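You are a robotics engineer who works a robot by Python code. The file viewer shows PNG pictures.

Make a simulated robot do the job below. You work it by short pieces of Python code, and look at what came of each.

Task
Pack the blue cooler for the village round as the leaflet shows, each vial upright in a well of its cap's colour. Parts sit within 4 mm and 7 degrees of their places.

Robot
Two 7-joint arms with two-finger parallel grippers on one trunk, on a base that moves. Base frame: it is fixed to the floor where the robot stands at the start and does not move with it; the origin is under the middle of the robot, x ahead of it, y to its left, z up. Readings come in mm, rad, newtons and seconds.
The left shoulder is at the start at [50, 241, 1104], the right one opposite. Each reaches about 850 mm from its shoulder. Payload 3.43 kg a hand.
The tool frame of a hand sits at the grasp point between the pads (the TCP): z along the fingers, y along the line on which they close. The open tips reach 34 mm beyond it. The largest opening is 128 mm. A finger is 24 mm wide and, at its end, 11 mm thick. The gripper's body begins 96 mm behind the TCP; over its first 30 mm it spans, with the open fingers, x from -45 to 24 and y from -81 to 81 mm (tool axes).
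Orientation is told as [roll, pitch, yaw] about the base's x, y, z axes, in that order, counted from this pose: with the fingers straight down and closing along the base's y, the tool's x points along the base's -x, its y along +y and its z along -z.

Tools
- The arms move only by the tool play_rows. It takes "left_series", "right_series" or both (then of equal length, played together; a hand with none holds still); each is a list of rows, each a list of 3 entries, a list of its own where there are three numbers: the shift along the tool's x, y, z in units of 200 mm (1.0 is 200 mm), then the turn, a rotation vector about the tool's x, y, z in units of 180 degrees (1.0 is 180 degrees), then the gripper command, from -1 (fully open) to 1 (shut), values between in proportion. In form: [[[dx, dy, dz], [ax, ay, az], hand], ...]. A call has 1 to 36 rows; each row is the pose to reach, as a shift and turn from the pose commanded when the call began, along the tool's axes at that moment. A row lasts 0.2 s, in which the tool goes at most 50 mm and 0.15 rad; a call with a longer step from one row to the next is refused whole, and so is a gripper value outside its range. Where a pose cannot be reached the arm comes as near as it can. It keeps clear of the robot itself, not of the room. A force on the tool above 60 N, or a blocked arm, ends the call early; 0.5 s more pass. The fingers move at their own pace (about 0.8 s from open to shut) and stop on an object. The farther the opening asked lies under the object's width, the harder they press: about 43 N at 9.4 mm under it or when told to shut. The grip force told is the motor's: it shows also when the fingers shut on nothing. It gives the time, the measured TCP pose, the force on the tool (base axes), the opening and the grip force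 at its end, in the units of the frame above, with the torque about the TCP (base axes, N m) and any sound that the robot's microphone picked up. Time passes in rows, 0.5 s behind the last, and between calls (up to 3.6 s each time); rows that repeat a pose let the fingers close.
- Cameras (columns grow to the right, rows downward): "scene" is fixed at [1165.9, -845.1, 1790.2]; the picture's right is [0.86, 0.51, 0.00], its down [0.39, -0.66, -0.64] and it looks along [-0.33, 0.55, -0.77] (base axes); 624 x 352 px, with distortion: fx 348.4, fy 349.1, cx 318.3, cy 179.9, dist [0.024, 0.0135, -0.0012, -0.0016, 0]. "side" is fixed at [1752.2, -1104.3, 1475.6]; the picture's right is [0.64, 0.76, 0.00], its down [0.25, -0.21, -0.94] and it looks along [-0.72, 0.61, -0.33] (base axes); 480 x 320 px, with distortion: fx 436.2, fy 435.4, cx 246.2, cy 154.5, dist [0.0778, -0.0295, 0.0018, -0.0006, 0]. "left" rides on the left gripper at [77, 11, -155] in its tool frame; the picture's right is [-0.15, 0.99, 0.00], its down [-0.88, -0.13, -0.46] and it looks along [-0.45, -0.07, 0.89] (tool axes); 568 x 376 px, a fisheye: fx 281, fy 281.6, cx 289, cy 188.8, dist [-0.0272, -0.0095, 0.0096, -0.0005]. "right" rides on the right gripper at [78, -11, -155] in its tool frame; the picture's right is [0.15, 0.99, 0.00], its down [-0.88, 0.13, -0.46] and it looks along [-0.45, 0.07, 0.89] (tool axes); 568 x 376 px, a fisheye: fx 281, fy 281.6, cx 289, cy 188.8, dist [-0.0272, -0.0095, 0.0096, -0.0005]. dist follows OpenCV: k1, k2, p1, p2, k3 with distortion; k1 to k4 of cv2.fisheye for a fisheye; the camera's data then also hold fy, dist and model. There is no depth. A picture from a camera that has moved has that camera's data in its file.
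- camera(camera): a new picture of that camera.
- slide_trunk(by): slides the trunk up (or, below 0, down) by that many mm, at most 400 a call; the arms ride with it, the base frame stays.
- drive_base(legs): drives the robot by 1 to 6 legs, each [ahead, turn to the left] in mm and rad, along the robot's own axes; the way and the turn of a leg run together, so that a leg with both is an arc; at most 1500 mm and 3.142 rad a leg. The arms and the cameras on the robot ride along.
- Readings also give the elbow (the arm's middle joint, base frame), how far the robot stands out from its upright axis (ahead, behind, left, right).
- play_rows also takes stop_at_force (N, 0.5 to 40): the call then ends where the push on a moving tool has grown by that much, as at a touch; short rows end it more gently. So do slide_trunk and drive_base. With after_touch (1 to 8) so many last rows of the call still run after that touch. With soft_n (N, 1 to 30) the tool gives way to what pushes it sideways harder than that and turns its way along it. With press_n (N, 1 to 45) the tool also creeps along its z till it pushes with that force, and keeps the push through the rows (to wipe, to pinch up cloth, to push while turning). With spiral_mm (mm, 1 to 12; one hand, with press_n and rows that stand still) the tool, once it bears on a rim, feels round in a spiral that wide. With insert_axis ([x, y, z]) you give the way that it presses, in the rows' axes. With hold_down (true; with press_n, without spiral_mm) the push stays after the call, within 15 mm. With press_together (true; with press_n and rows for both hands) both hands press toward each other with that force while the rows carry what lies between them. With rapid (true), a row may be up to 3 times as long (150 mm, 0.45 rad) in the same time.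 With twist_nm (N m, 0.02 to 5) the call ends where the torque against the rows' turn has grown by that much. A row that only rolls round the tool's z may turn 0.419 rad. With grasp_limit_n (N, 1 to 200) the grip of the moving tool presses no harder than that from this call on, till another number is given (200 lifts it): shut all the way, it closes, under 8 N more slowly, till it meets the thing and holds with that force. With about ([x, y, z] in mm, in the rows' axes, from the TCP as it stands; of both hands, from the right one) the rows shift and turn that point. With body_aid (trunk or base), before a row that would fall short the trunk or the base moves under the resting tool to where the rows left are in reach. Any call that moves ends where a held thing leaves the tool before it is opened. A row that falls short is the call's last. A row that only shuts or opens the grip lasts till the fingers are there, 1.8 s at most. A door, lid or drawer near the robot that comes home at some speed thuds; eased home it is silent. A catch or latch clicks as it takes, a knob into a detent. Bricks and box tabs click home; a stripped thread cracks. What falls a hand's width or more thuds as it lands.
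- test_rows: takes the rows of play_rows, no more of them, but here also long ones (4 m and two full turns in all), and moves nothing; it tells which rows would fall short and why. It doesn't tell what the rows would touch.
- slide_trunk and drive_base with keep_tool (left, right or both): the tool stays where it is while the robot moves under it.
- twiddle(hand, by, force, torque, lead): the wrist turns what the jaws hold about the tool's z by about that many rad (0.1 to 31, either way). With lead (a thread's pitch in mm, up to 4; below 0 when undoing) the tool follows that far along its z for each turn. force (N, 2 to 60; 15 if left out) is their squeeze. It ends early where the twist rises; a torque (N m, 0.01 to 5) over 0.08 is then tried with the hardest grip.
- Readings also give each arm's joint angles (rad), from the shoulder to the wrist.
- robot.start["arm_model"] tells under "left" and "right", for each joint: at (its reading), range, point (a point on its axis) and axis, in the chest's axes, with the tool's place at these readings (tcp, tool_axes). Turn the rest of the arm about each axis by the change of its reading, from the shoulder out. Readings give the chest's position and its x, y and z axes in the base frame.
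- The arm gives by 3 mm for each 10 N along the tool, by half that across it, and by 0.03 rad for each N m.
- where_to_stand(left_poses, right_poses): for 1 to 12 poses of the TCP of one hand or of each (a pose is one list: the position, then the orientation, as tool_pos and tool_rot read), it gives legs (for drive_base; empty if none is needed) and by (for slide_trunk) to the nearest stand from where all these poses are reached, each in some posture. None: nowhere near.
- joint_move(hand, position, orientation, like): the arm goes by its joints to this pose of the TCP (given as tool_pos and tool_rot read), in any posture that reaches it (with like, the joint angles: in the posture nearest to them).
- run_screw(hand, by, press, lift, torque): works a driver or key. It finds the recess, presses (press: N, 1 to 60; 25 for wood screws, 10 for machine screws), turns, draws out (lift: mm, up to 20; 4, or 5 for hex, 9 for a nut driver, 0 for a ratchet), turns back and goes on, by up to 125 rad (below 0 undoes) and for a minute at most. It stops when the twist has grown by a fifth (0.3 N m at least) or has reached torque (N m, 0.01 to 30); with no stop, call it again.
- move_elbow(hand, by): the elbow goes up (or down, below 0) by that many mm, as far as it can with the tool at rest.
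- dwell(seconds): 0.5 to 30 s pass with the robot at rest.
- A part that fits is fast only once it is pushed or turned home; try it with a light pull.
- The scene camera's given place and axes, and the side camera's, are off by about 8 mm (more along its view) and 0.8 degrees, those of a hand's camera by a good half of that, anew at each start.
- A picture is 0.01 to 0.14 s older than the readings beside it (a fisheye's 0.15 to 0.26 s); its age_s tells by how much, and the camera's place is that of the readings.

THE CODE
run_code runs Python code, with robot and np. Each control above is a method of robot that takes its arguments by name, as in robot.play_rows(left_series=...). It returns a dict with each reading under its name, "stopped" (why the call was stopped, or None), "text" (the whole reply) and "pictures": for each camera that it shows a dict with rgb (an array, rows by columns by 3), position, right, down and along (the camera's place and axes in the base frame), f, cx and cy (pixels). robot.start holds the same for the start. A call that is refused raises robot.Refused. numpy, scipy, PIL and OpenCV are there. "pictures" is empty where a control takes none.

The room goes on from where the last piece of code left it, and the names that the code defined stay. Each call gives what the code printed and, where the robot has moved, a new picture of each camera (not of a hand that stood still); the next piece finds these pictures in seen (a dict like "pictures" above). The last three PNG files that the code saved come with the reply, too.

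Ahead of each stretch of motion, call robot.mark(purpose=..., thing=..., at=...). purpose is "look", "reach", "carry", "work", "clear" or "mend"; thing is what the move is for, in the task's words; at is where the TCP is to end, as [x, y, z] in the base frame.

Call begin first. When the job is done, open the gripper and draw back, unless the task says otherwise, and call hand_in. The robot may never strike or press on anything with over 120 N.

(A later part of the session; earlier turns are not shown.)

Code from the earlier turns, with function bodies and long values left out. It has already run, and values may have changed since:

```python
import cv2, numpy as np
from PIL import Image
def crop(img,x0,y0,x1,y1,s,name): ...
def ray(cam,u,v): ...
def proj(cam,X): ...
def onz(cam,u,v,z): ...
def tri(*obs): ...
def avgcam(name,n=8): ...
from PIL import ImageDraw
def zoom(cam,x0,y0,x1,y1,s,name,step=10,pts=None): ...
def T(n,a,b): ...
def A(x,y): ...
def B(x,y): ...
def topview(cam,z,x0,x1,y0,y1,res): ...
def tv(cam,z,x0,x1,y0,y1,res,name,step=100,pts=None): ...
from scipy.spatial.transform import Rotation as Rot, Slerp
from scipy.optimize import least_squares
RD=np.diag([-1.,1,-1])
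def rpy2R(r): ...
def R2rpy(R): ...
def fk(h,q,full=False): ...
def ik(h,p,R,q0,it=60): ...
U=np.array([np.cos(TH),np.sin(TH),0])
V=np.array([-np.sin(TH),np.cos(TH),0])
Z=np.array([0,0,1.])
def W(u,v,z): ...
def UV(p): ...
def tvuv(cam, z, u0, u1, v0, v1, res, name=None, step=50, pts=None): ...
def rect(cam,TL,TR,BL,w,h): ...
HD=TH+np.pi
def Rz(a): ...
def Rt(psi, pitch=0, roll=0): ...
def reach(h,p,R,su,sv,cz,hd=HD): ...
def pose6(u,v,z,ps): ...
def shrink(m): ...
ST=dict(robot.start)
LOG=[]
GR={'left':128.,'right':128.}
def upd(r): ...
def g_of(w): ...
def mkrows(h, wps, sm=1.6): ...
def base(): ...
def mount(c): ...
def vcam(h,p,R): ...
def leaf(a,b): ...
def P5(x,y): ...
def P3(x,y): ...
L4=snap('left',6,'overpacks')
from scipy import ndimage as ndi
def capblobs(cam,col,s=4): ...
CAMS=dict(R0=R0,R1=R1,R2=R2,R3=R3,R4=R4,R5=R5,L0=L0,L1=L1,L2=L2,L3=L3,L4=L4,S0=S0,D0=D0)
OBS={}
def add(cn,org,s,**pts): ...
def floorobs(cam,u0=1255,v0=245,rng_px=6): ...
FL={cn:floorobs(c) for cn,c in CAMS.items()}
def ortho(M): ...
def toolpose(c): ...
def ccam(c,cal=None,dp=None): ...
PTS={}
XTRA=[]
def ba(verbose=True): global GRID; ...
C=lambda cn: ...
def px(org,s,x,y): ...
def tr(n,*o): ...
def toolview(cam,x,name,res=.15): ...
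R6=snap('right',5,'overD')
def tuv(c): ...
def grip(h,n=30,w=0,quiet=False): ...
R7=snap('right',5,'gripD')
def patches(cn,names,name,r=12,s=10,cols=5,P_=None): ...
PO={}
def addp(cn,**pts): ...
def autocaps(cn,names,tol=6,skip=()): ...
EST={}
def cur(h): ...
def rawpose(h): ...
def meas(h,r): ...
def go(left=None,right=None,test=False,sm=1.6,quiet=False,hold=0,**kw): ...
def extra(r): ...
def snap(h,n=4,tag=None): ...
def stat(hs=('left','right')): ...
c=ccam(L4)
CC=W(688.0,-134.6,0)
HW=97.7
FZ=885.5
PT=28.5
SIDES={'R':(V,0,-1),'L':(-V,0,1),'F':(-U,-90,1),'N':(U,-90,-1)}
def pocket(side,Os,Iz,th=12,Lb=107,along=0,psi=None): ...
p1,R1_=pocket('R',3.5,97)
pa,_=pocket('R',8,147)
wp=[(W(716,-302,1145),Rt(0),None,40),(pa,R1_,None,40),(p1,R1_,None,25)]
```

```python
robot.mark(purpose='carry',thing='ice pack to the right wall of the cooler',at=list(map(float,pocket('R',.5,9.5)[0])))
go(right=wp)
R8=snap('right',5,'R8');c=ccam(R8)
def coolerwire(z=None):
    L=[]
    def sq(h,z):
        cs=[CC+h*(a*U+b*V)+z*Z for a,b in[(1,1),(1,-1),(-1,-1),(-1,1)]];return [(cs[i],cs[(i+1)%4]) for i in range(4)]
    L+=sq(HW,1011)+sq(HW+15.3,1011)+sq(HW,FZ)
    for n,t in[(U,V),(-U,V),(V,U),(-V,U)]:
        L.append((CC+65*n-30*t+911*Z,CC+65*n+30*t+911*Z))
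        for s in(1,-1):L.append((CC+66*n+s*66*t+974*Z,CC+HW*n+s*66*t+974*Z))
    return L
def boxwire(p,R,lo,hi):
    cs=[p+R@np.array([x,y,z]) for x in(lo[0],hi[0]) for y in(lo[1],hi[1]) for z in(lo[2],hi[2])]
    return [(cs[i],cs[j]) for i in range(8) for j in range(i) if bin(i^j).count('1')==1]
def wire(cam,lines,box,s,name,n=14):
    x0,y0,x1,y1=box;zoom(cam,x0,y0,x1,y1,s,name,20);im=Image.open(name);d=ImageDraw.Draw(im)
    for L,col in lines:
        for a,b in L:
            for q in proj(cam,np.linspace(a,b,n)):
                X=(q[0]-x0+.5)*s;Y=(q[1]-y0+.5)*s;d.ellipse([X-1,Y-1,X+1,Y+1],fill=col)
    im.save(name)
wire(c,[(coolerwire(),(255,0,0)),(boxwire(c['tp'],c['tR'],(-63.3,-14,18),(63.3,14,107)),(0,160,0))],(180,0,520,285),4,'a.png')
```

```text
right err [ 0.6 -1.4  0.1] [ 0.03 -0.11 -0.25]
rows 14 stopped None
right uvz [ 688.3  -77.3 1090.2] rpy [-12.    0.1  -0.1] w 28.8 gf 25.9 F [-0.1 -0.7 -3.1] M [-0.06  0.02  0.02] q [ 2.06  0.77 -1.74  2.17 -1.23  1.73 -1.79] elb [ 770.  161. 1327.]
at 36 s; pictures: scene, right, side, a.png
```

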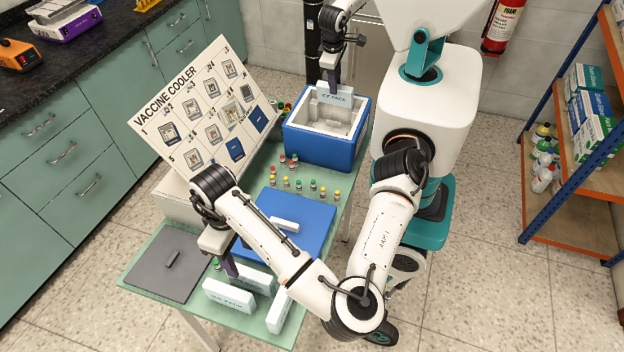

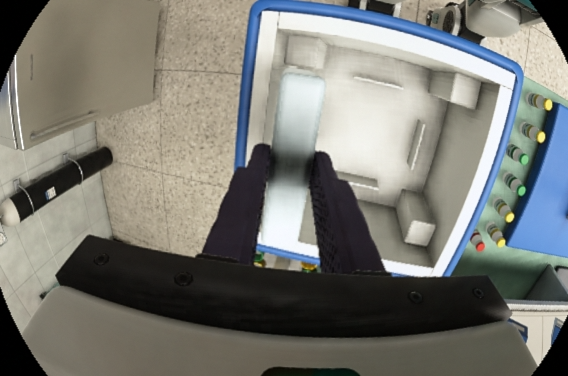

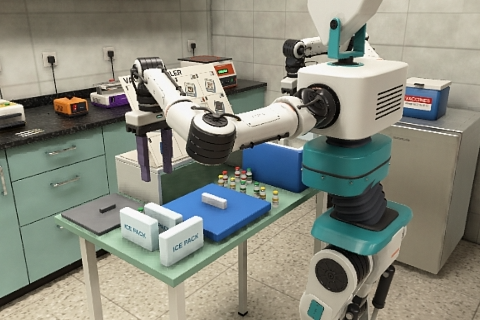

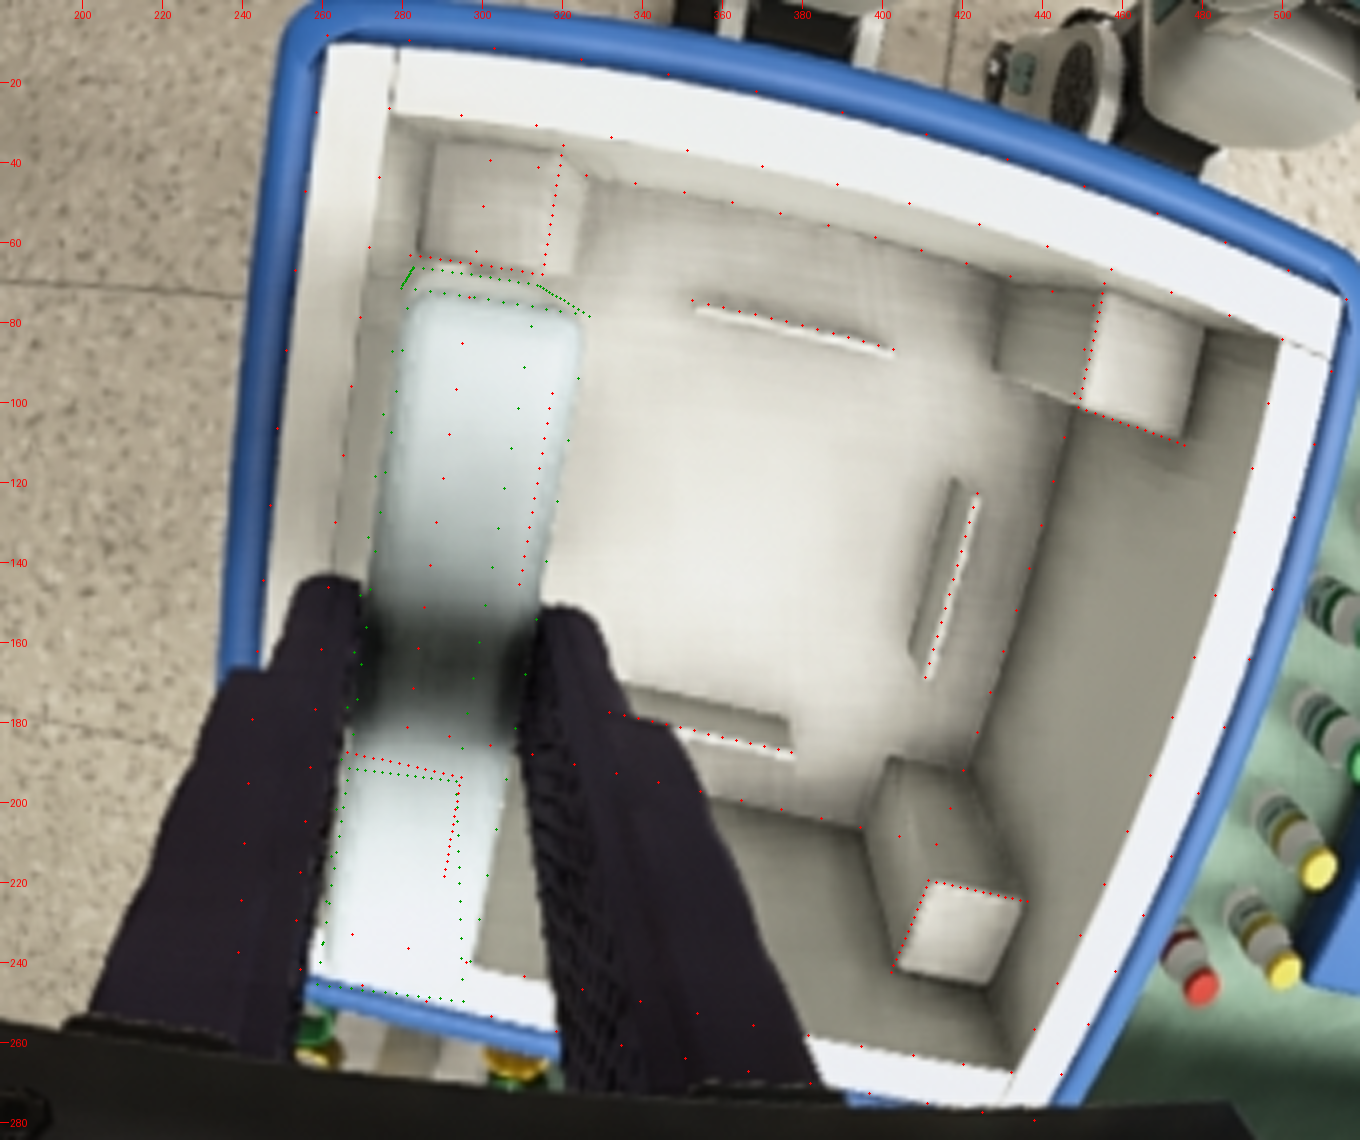

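```python
pb,_=pocket('R',2,34,along=.6);pc,_=pocket('R',.5,10,along=.6)
r=go(right=[(pb,R1_,None,12),(pc,R1_,None,4)],stop_at_force=4,hold=2)
R9=snap('right',5,'R9');c=ccam(R9)
wire(c,[(coolerwire(),(255,0,0)),(boxwire(c['tp'],c['tR'],(-63.3,-14,18),(63.3,14,107)),(0,160,0))],(180,0,520,285),4,'a.png')
```

```text
right err [-0.2  0.7 -0.1] [ 0.15 -0.06 -0.25]
rows 15 stopped None
right uvz [ 687.3  -73.2 1003.1] rpy [-12.1   0.   -0.1] w 28.8 gf 26.3 F [-0.8  0.4 -2.5] M [ 0.01  0.03 -0.02] q [ 1.89  0.78 -1.87  2.23 -1.47  1.58 -1.74] elb [ 758.  163. 1293.]
at 41 s; pictures: scene, right, side, a.png
```

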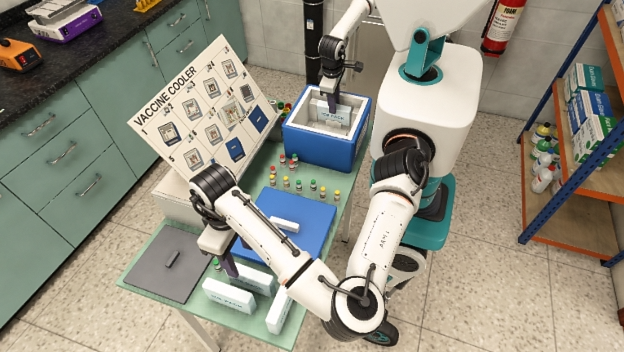

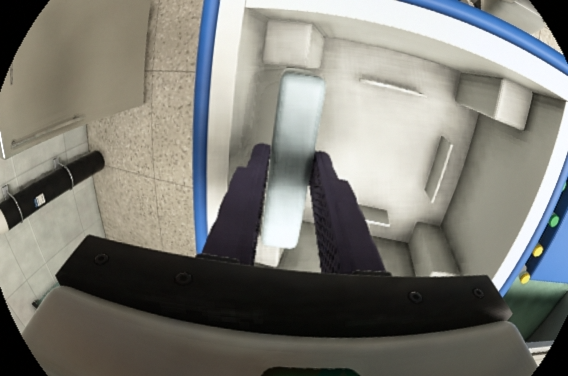

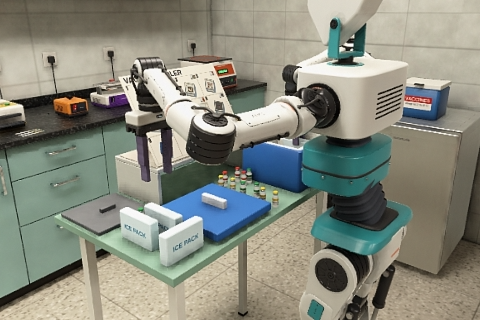

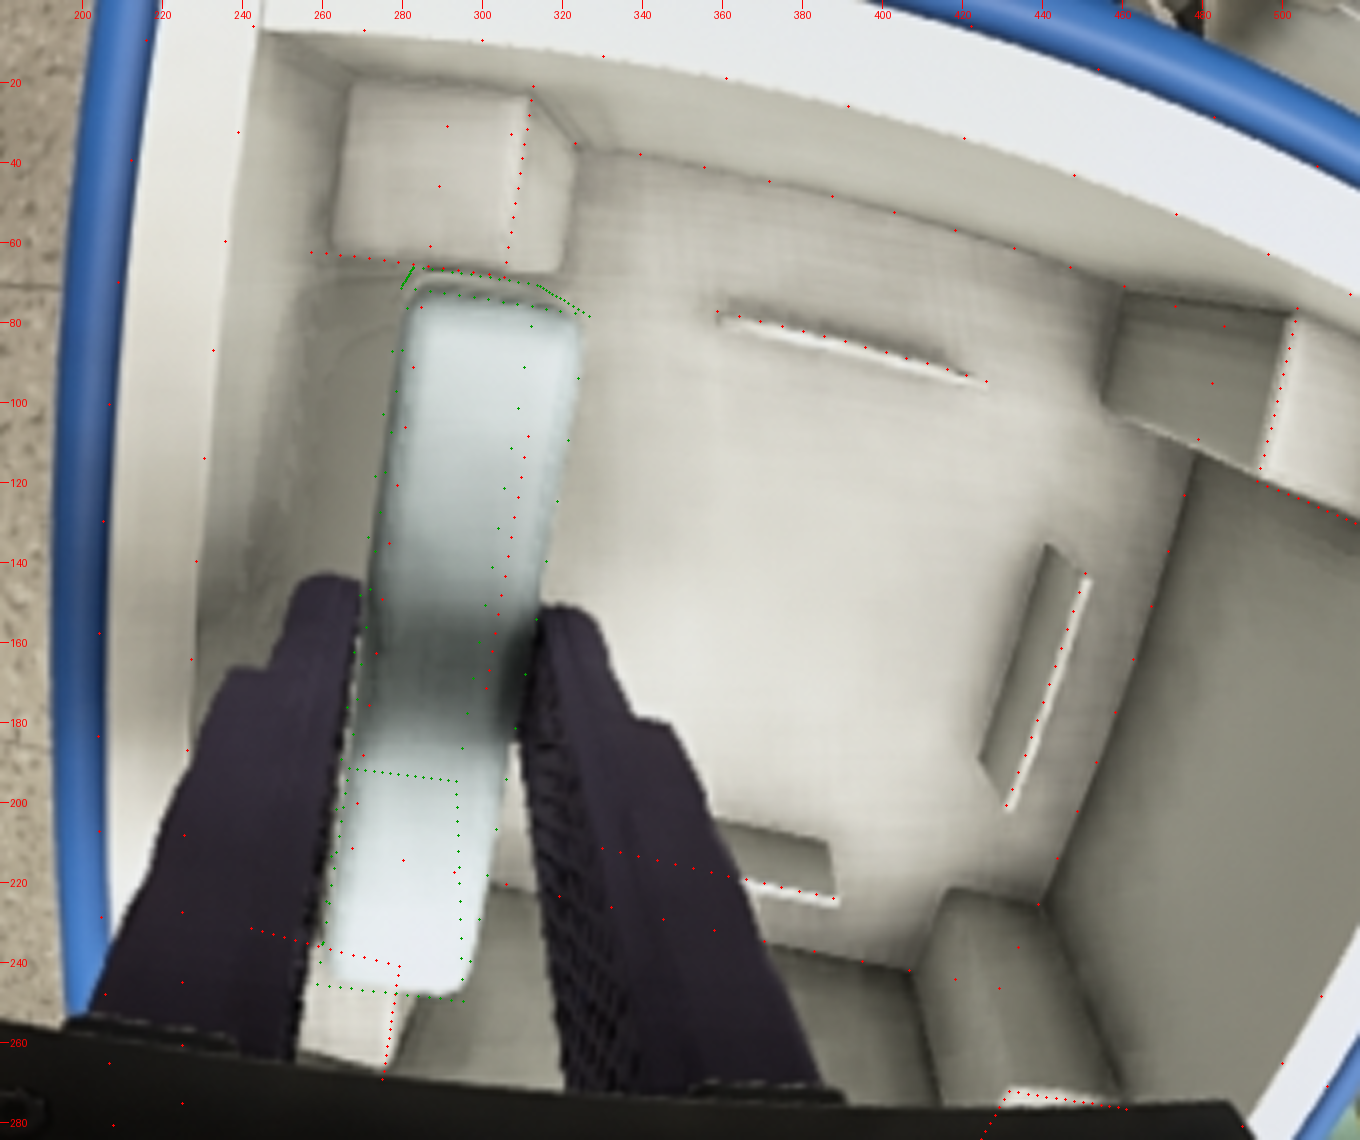

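```python
pd,Rd=pocket('R',.3,1.5,th=10.8,along=.6)
r=go(right=[(pd,Rd,None,1.6)],stop_at_force=2.5,hold=2)
```

```text
right err [-0.1 -0.4  3.9] [0.83 0.   0.09]
rows 9 stopped stopped in row 6 (right hand): the force on the tool changed by as much as was asked; the commanded pose now lies on the row's line, as far along as the tool got
  > stopped in row 6 (right hand): the force on the tool changed by as much as was asked; the commanded pose now lies on the row's line, as far along as the tool got
right uvz [687.3 -71.7 998.7] rpy [-11.6   0.    0.1] w 28.8 gf 26.4 F [-0.2  2.3 -3.3] M [ 0.07 -0.01  0.08] q [ 1.88  0.79 -1.88  2.24 -1.49  1.57 -1.74] elb [ 759.  166. 1291.]
at 43 s; pictures: scene, right, side
```

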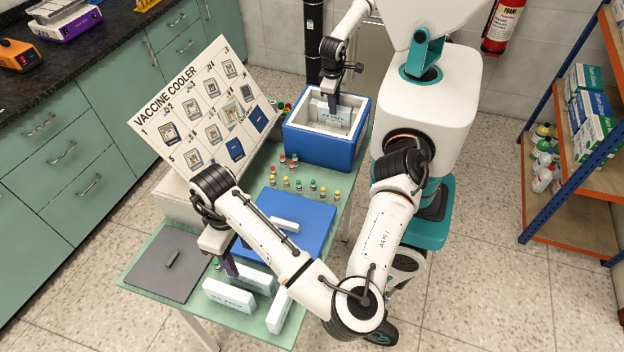

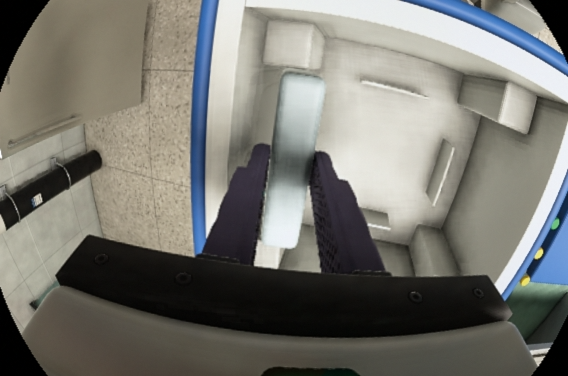

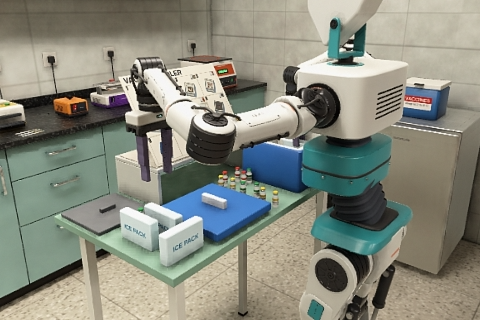

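```python
def release_pack(h,side,end,Rend,wend=None):
    p,R=cur(h);n=SIDES[side][0]
    r=upd(robot.play_rows(**{h+'_series':[[[0,0,0],[0,0,0],g_of(32.6)]]}));GR[h]=32.6;stat([h])
    return go(**{h:[(p-16*R[:,2],R,None,7),(p-50*R[:,2]+6*Z,R,None,25),(end,Rend,wend,40)]})
robot.mark(purpose='clear',thing='ice pack at the right wall',at=list(map(float,W(690,-85,1100))))
release_pack('right','R',W(690,-85,1100),Rt(0,0,-6))
R10=snap('right',5,'R10');c=ccam(R10)
def packwire(side):
    n=SIDES[side][0];t=np.cross(Z,n);return boxwire(CC+82*n+FZ*Z,np.stack([t,n,Z],1),(-63.3,-14,0),(63.3,14,89))
wire(c,[(coolerwire(),(255,0,0)),(packwire('R'),(0,160,0))],(180,0,520,285),4,'a.png')
```

```text
right uvz [687.3 -71.7 998.7] rpy [-11.6   0.    0.1] w 36.7 gf 1.8 F [0.1 2.9 0.8] M [0.16 0.03 0.03] q [ 1.88  0.79 -1.88  2.24 -1.49  1.57 -1.75] elb [ 757.  168. 1289.]
right err [-0.1  0.5  1.2] [-0.15 -0.06  0.09]
rows 7 stopped None
right uvz [ 689.9  -84.7 1100.6] rpy [-5.9  0.   0. ] w 33.0 gf 0.0 F [-0.4 -0.2  0.2] M [-0.01 -0.02  0.  ] q [ 2.06  0.84 -1.7   2.18 -1.2   1.68 -1.83] elb [ 785.  180. 1325.]
at 46 s; pictures: scene, right, side, a.png
```

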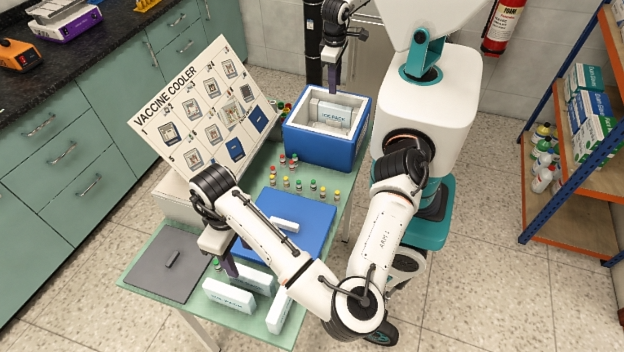

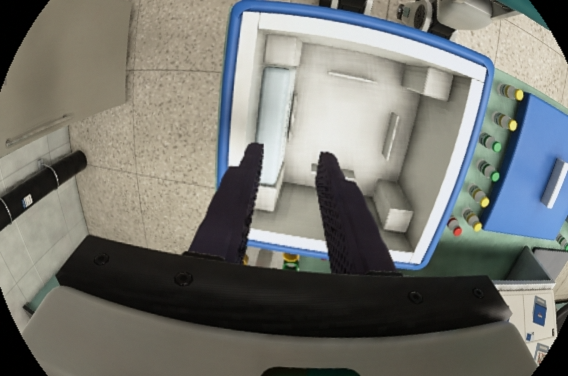

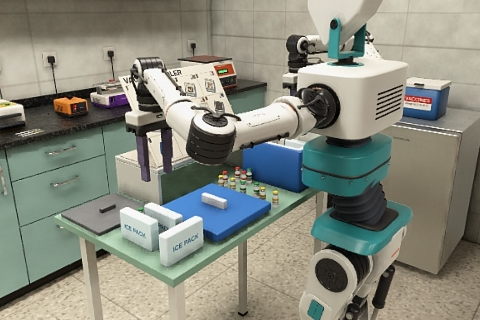

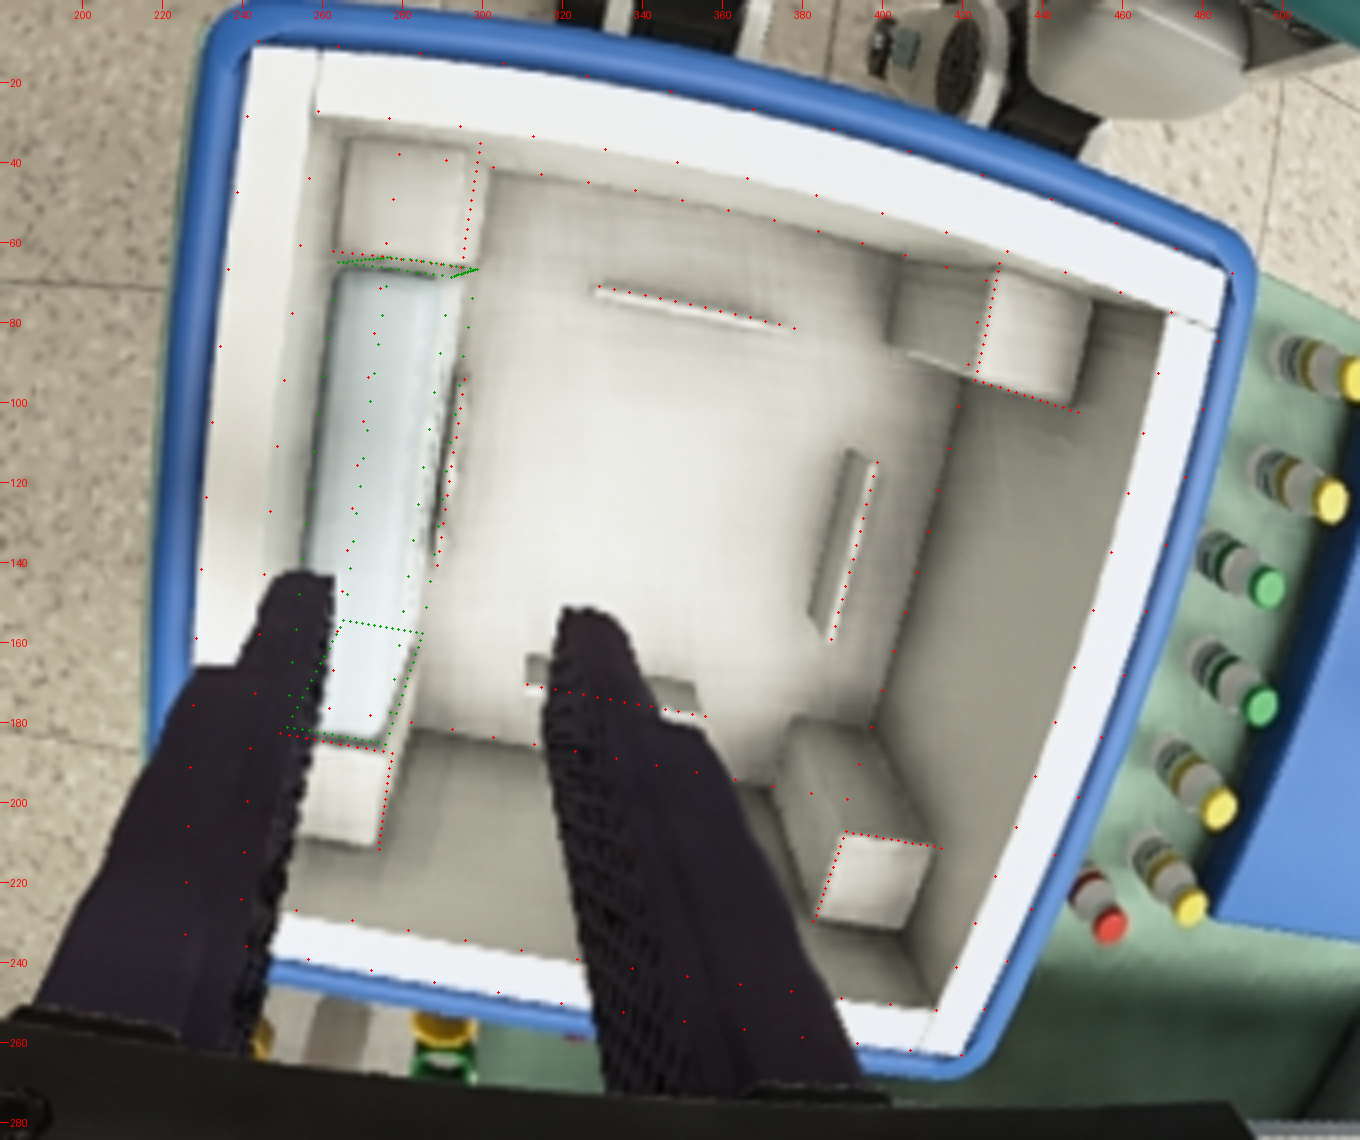

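```python
def packfit(cam,u,v,z=945.5,th=235,res=.5,half=85):
    a=tvuv(cam,z,u-half,u+half,v-half,v+half,res).astype(float);m=a.min(2)>th*a.min(2).max()/255
    lab,n=ndi.label(m);k=lab[int(half/res),int(half/res)];yy,xx=np.nonzero(lab==k)
    (cx,cy),(w_,h_),an=cv2.minAreaRect(np.stack([xx,yy],1).astype(np.float32))
    return round(u-half+cy*res,1),round(v-half+cx*res,1),round(w_*res,1),round(h_*res,1),round(an,1)
c=C('L4')
for u,v in[(675,-728),(665,-783),(778,-758)]:print(packfit(c,u,v,th=222),packfit(c,u,v,th=235))
c=C('L3')
for u,v in[(675,-728),(645,-786),(778,-758)]:print(packfit(c,u,v,th=225))
def chain(h,poses):
    # long rows through poses, for reach tests only
    p0,R0_=cur(h);rows=[[list(map(float,R0_.T@(p-p0)/200)),list(map(float,Rot.from_matrix(R0_.T@R).as_rotvec()/np.pi)),0] for p,R in poses]
    print(robot.test_rows(**{h+'_series':rows})['text'])
chain('left',[(W(675,-728,965),Rt(0)),(W(675,-728,1040),Rt(0)),(W(688,-400,1150),Rt(0)),pocket('L',8,147),pocket('L',.5,6),pocket('L',8,147),(W(645,-786,965),Rt(0)),(W(645,-700,1100),Rt(-30)),pocket('F',8,147),pocket('F',.5,6),pocket('F',8,147),(W(778,-758,965),Rt(-90)),(W(750,-700,1100),Rt(-90)),pocket('N',8,147),pocket('N',.5,6)])
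```

```text
(674.8, -728.7, 26.7, 125.8, 1.1) (674.8, -728.6, 25.6, 124.8, 0.9)
(646.2, -786.7, 26.0, 125.8, 1.5) (646.0, -786.9, 24.7, 124.5, 1.5)
(777.7, -759.5, 126.0, 26.5, -0.0) (777.8, -759.5, 25.5, 125.0, 90.0)
(674.3, -728.2, 25.6, 126.4, 1.6)
(654.3, -813.0, 77.4, 151.2, 0.8)
(780.8, -769.8, 76.5, 146.5, 90.0)
Traceback (most recent call last):
  File "code32", line 15, in <module>
    chain('left',[(W(675,-728,965),Rt(0)),(W(675,-728,1040),Rt(0)),(W(688,-400,1150),Rt(0)),pocket('L',8,147),pocket('L',.5,6),pocket('L',8,147),(W(645,-786,965),Rt(0)),(W(645,-700,1100),Rt(-30)),pocket('F',8,147),pocket('F',.5,6),pocket('F',8,147),(W(778,-758,965),Rt(-90)),(W(750,-700,1100),Rt(-90)),pocket('N',8,147),pocket('N',.5,6)])
    ~~~~~^^^^^^^^^^^^^^^^^^^^^^^^^^^^^^^^^^^^^^^^^^^^^^^^^^^^^^^^^^^^^^^^^^^^^^^^^^^^^^^^^^^^^^^^^^^^^^^^^^^^^^^^^^^^^^^^^^^^^^^^^^^^^^^^^^^^^^^^^^^^^^^^^^^^^^^^^^^^^^^^^^^^^^^^^^^^^^^^^^^^^^^^^^^^^^^^^^^^^^^^^^^^^^^^^^^^^^^^^^^^^^^^^^^^^^^^^^^^^^^^^^^^^^^^^^^^^^^^^^^^^^^^^^^^^^^^^^^^^^^^^^^^^^^^^^^^^^^^^^^^^^^^^^^^^^^^^^^^^^^^^^^^^^^^^
  File "code32", line 14, in chain
    print(robot.test_rows(**{h+'_series':rows})['text'])
          ~~~~~~~~~~~~~~~^^^^^^^^^^^^^^^^^^^^^^
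Refused: row 14 goes too far
at 46 s; pictures: scene, side
```

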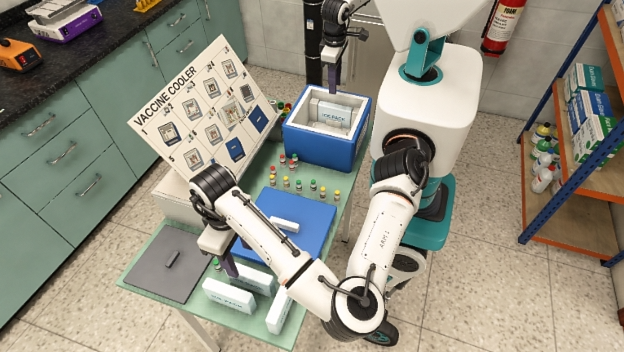

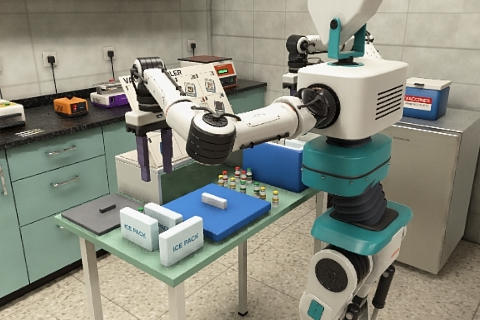

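```python
robot.mark(purpose='reach',thing='second ice pack (right hand on to the rack)',at=list(map(float,W(674.7,-728.6,964.5))))
wl=[(W(674.7,-728.6,1020),Rt(-1.1),40,25),(W(674.7,-728.6,964.5),Rt(-1.1),40,20)]
wr=[(W(450,-52,1085),Rt(7),90,40)]
go(left=wl,right=wr,test=True)
go(left=wl,right=wr)
grip('left',30)
L5=snap('left',5,'L5');R11=snap('right',6,'R11');c=ccam(L5)
wire(c,[(boxwire(c['tp'],c['tR'],(-63.3,-14,18),(63.3,14,107)),(0,160,0))],(180,20,420,285),4,'a.png')
zoom(R11,190,20,440,220,5,'b.png')
```

```text
test rows 8 every row is in reach
left err [0.3 1.  1.2] [-0.29  0.12 -0.24]
right err [ 0.5 -0.3  0.4] [-0.09  0.22  0.19]
rows 8 stopped None
left uvz [ 674.8 -728.1  965.1] rpy [ 0.1 -0.1 -1.2] w 39.6 gf 0.0 F [0.3 0.6 0.6] M [-0.02  0.01  0.02] q [ 2.14  1.58 -2.21  2.    1.53 -1.51  0.41] elb [ 956. -833. 1220.]
right uvz [ 450.2  -52.2 1085.2] rpy [ 0.  -0.1  7.1] w 89.5 gf 0.1 F [0.3 0.4 0. ] M [-0.01  0.01  0.05] q [ 1.84  0.52 -1.72  1.13 -1.36  1.65 -2.68] elb [ 714.   99. 1294.]
left uvz [ 674.8 -728.1  965.1] rpy [ 0.1 -0.1 -1.2] w 28.5 gf 25.8 F [ 0.2  0.5 -0.7] M [-0.01 -0.01  0.01] q [ 2.14  1.58 -2.21  2.    1.53 -1.51  0.41] elb [ 956. -834. 1219.]
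at 50 s; pictures: scene, right, left, side, a.png, b.png
```

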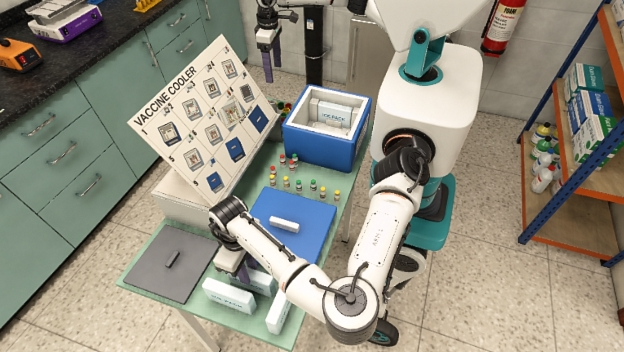

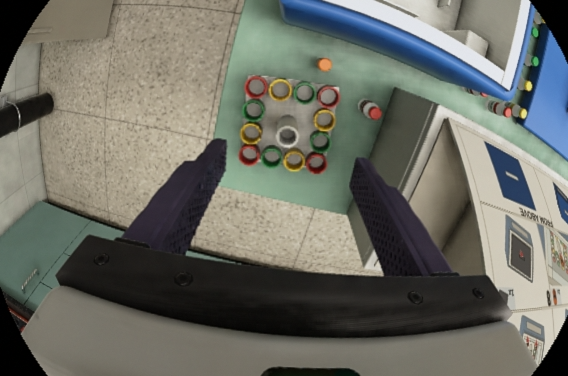

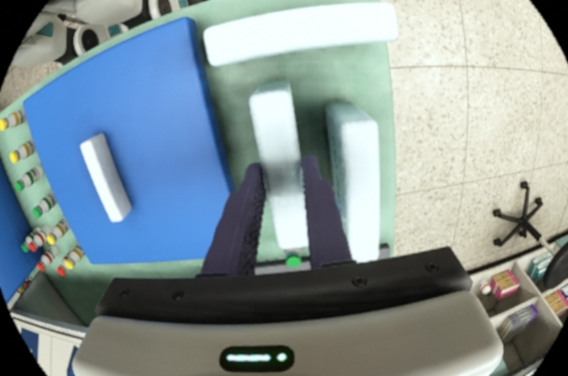

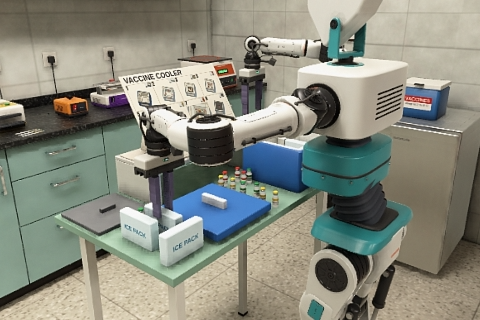

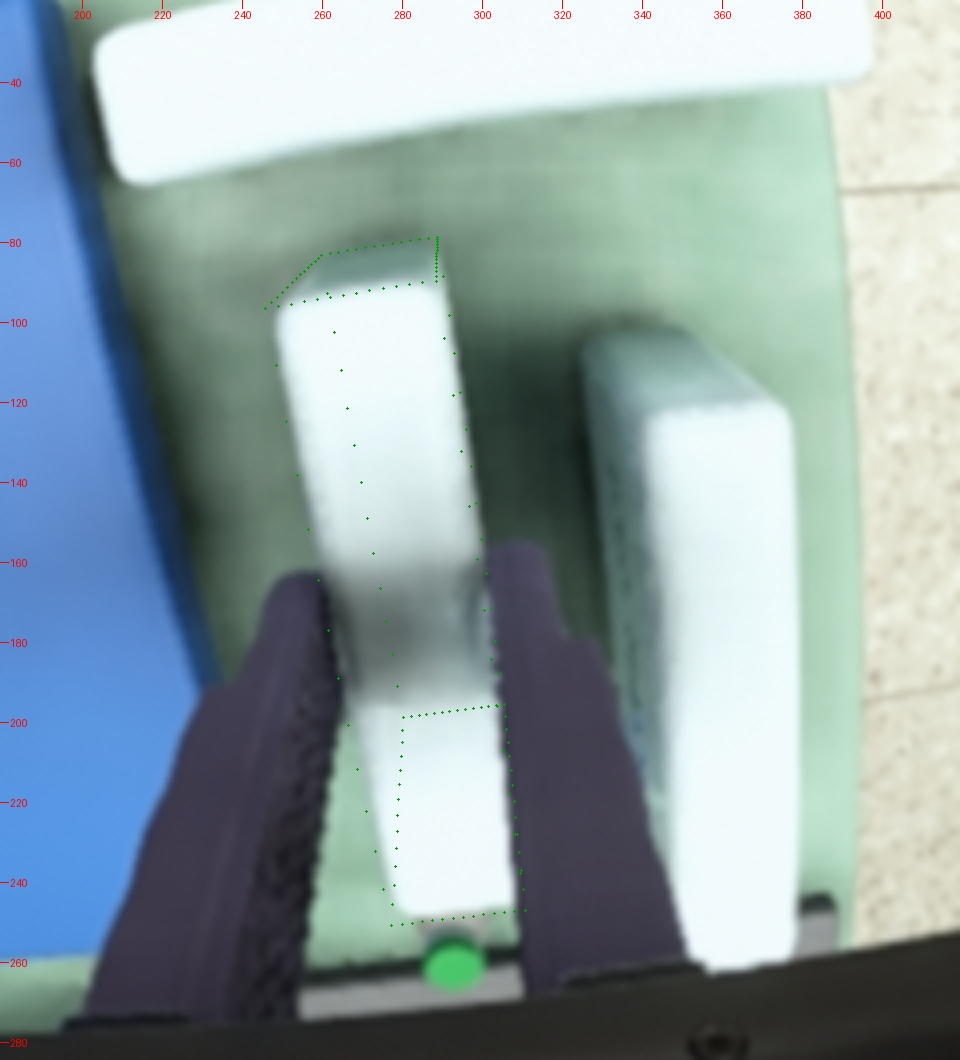

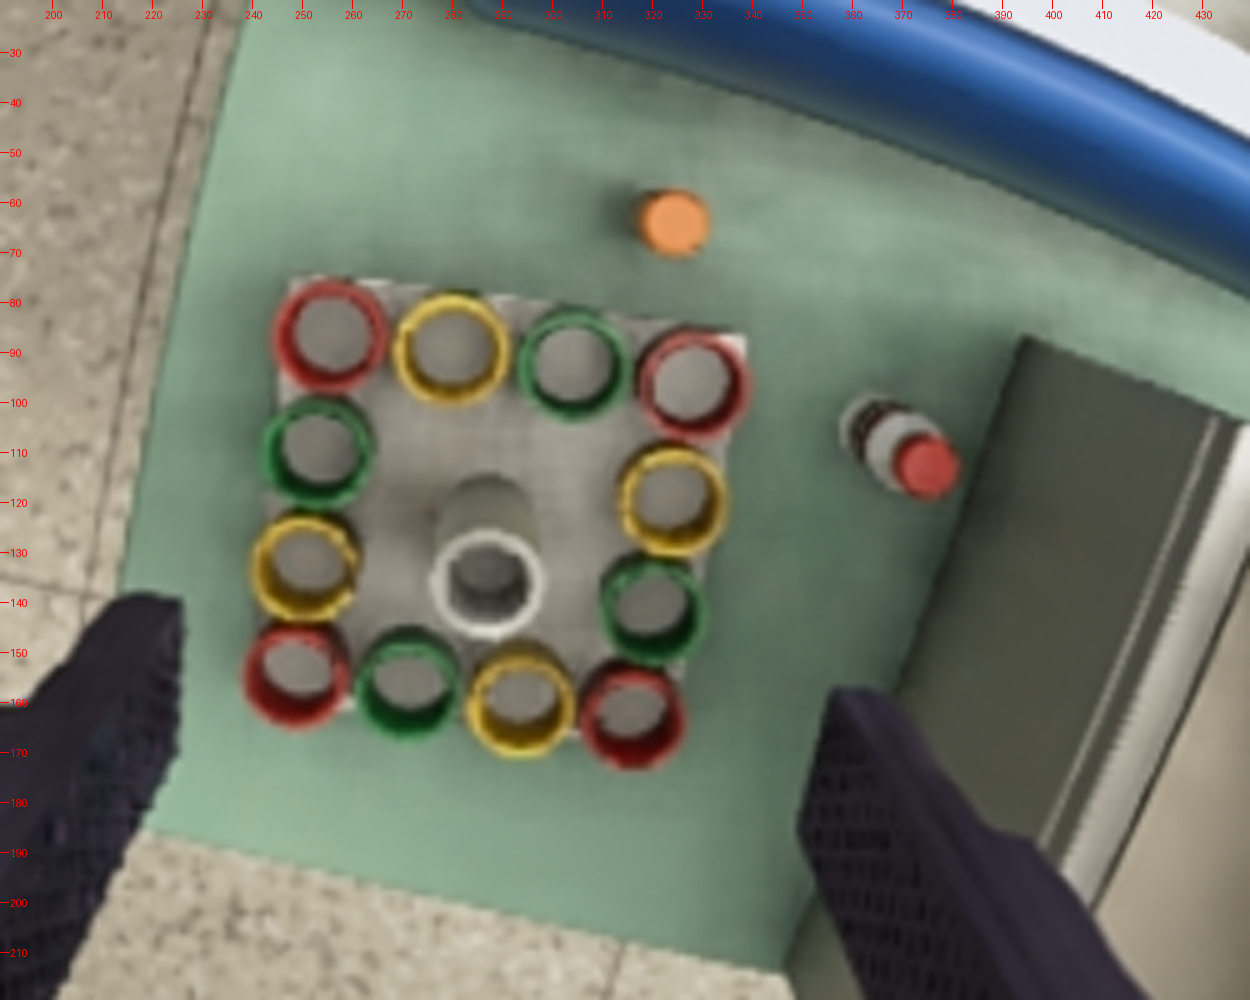

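```python
CC=W(687.6,-134.6,0)
p1,R1_=pocket('L',3.5,97,Lb=107.5);pa,_=pocket('L',8,147)
wp=[(W(675,-727,1065),Rt(-1),None,35),(W(685,-380,1142),Rt(0,0,6),None,46),(pa,R1_,None,40),(p1,R1_,None,25)]
r=go(left=wp,test=True)
if 'every row' in r['text']:
    robot.mark(purpose='carry',thing='ice pack to the left wall of the cooler',at=list(map(float,pocket('L',.5,6)[0])))
    go(left=wp)
    L6=snap('left',5,'L6');c=ccam(L6)
    wire(c,[(coolerwire(),(255,0,0)),(boxwire(c['tp'],c['tR'],(-63.3,-14,18),(63.3,14,107)),(0,160,0))],(60,0,400,285),4,'a.png')
```

```text
test rows 20 every row is in reach
left err [-1.4  0.6  0.7] [ 0.19 -0.11  0.21]
rows 20 stopped None
left uvz [ 686.9 -192.2 1091. ] rpy [11.9  0.1  0.1] w 28.6 gf 26.0 F [ 0.3  0.3 -2.6] M [0.03 0.   0.01] q [ 2.13 -0.21 -1.8   1.43  2.17 -1.55  1.51] elb [ 720. -437. 1376.]
at 54 s; pictures: scene, left, side, a.png
```

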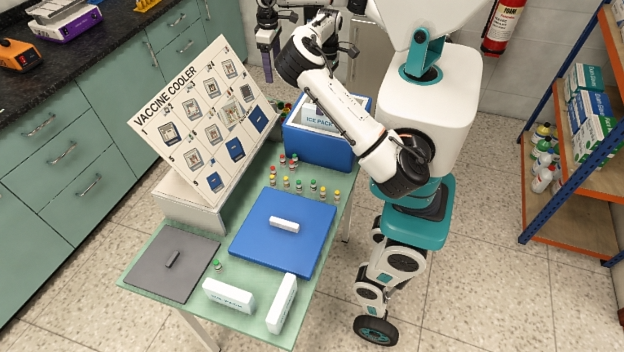

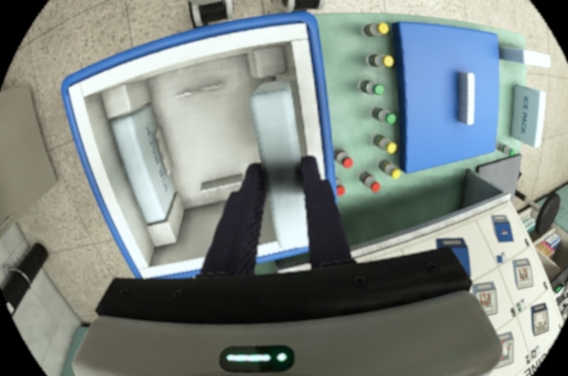

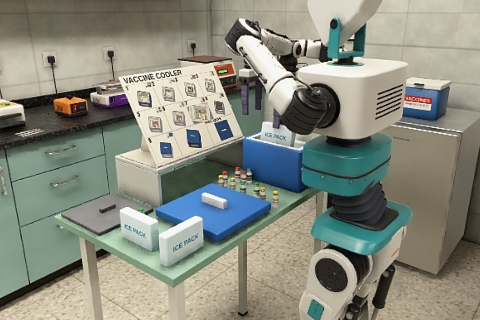

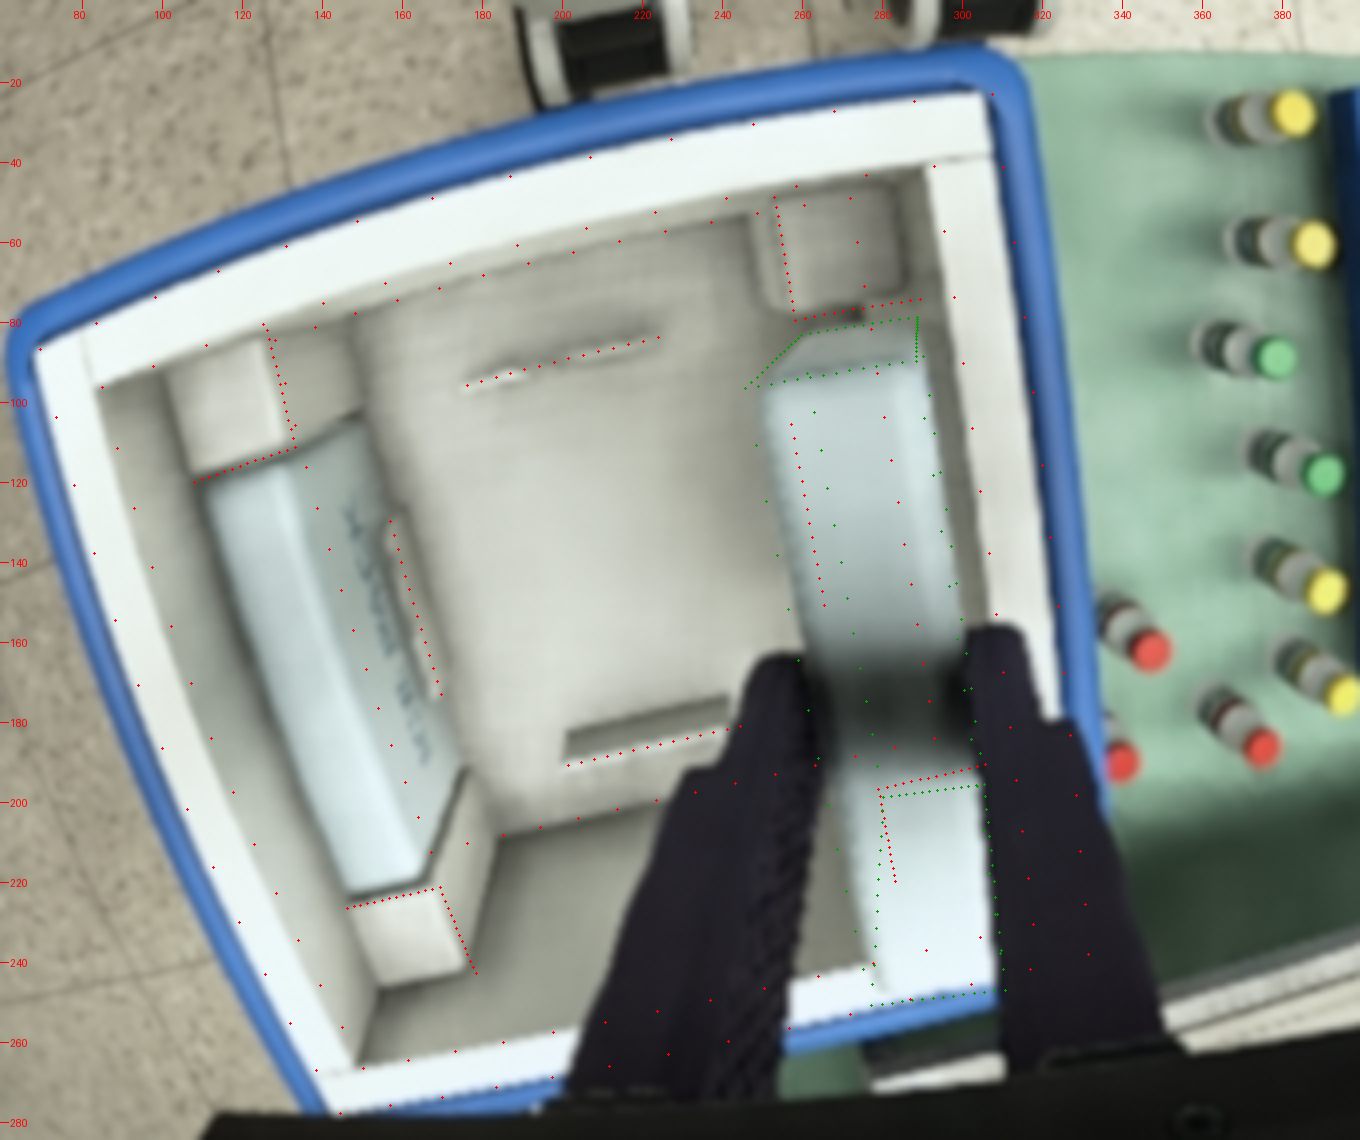

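```python
def edgefind(cam,X,nrm,pol,sc,rng_px=5,minval=60,ming=4):
    # X points, nrm 3D direction across the edge; pol=+1 brighter toward nrm
    q=proj(cam,X);q2=proj(cam,X+nrm);n=q2-q;n/=np.linalg.norm(n,axis=1)[:,None];os_=np.arange(-rng_px-2,rng_px+2.01,.25)
    G=(q[:,None,:]+os_[None,:,None]*n[:,None,:]).astype(np.float32)
    pr=cv2.remap(sc,G[...,0],G[...,1],cv2.INTER_CUBIC);br=cv2.remap(cam['rgb'].max(2).astype(np.float32),G[...,0],G[...,1],cv2.INTER_LINEAR)
    g=pol*ndi.gaussian_filter1d(pr,2.5,axis=1,order=1)[:,8:-8]*4;j=g.argmax(1);gm=g.max(1)
    ok=(br.min(1)>minval)&(gm>ming)&(j>0)&(j<g.shape[1]-1)&(q[:,1]<268)&(q[:,1]>3)
    return q+os_[8+j][:,None]*n,n,ok
def rimfit(cam,C0,yaw0=0,z=1011,fitz=False,show=None):
    sc=cam['rgb'][...,0].astype(np.float32);x=np.array([0,0,yaw0,0,0.])
    L=[];N=[];PL_=[];K=[]
    for n,t in[(U,V),(-U,V),(V,U),(-V,U)]:
        for h,pol in[(HW,1),(HW+15.3,-1)]:
            for s in np.linspace(-h+6,h-6,25):L.append(h*n+s*t);N.append(n);PL_.append(pol)
    L=np.array(L);N=np.array(N);PL_=np.array(PL_)[:,None]
    def model(x):return C0+x[0]*U+x[1]*V+(L-x[4]*N*PL_)@Rz(np.radians(x[2])).T+(z+x[3])*Z
    for it in range(3):
        q,n,ok=edgefind(cam,model(x),N,PL_,sc,5 if it==0 else 3,45)
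        f=lambda x:np.r_[((proj(cam,model(x))-q)*n).sum(1)[ok]/.4,x[3]/(2 if fitz else .01),x[4]/.5]
        s=least_squares(f,x,loss='cauchy');x=s.x
    print('rim: centre',UV(C0+x[0]*U+x[1]*V)[:2],'yaw %.2f dz %.1f bloom %.1f n %d med %.2f'%(x[2],x[3],x[4],ok.sum(),np.median(np.abs(s.fun))*.4))
    return C0+x[0]*U+x[1]*V,x[2]
for k in ['R5','R6','R8','R9','R10','L3','L6']:
    print(k,end=' ');rimfit(C(k),CC);print('   ',end='');rimfit(C(k),CC,fitz=True)
```

```text
R5 rim: centre [ 687.7 -134.8] yaw 0.18 dz 0.0 bloom -0.2 n 178 med 0.25
   rim: centre [ 687.7 -134.9] yaw 0.19 dz 0.8 bloom -0.2 n 176 med 0.04
R6 rim: centre [ 687.8 -134.8] yaw 0.20 dz -0.0 bloom -0.2 n 136 med 0.23
   rim: centre [ 687.8 -134.8] yaw 0.20 dz -0.1 bloom -0.2 n 136 med 0.24
R8 rim: centre [ 687.4 -135. ] yaw 0.36 dz -0.0 bloom -0.3 n 143 med 0.22
   rim: centre [ 687.4 -135.1] yaw 0.37 dz -0.4 bloom -0.3 n 143 med 0.04
R9 rim: centre [ 687.7 -134.5] yaw 0.29 dz -0.0 bloom -0.3 n 92 med 0.30
   rim: centre [ 688.  -135.3] yaw 0.26 dz -1.2 bloom -0.2 n 90 med 0.19
R10 rim: centre [ 687.4 -133.7] yaw 0.24 dz 0.0 bloom -0.2 n 156 med 0.04
   rim: centre [ 687.4 -133.7] yaw 0.22 dz 0.3 bloom -0.2 n 156 med 0.02
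L3 rim: centre [ 687.4 -134.1] yaw 0.16 dz 0.0 bloom 0.3 n 189 med 0.24
   rim: centre [ 687.6 -135. ] yaw 0.12 dz 1.5 bloom 0.3 n 189 med 0.03
L6 rim: centre [ 688.5 -132.3] yaw 0.03 dz 0.0 bloom -0.2 n 146 med 0.25
   rim: centre [ 688.4 -132.6] yaw 0.05 dz 1.0 bloom -0.2 n 147 med 0.02
at 54 s; pictures: none, as the robot has not moved
```

```python
CC=W(688.4,-132.2,0)
def lower_pack(h,side,Lb,along=0,psi=None,dy=0):
    def pk(*a,**k):
        p,R=pocket(side,*a,Lb=Lb,along=along,psi=psi,**k);return p,Rz(np.radians(dy))@R
    pb,Rb=pk(2,34);pc,_=pk(.6,13);pd,Rd=pk(.4,5.5,th=11.6)
    return go(**{h:[(pb,Rb,None,12),(pc,Rb,None,5),(pd,Rd,None,2.2)]},stop_at_force=2.8,hold=2)
r=lower_pack('left','L',107.5)
L7=snap('left',5,'L7');c=ccam(L7);rimfit(c,CC)
wire(c,[(coolerwire(),(255,0,0)),(boxwire(c['tp'],c['tR'],(-63.3,-14,18),(63.3,14,107)),(0,160,0))],(60,0,400,285),4,'a.png')
```

```text
left err [-1.7 -2.3  0.4] [-0.2  -0.    0.09]
rows 17 stopped stopped in row 17 (left hand): the force on the tool changed by as much as was asked; the commanded pose now lies on the row's line, as far along as the tool got
  > stopped in row 17 (left hand): the force on the tool changed by as much as was asked; the commanded pose now lies on the row's line, as far along as the tool got
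left uvz [ 686.7 -196.2  999.6] rpy [11.8  0.   0.1] w 28.6 gf 25.6 F [ 0.  -1.3 -3.8] M [-0.03 -0.04 -0.01] q [ 1.99 -0.24 -1.93  1.5   2.05 -1.38  1.58] elb [ 705. -428. 1337.]
rim: centre [ 687.  -133.7] yaw 0.23 dz 0.0 bloom -0.1 n 112 med 0.25
at 60 s; pictures: scene, left, side, a.png
```

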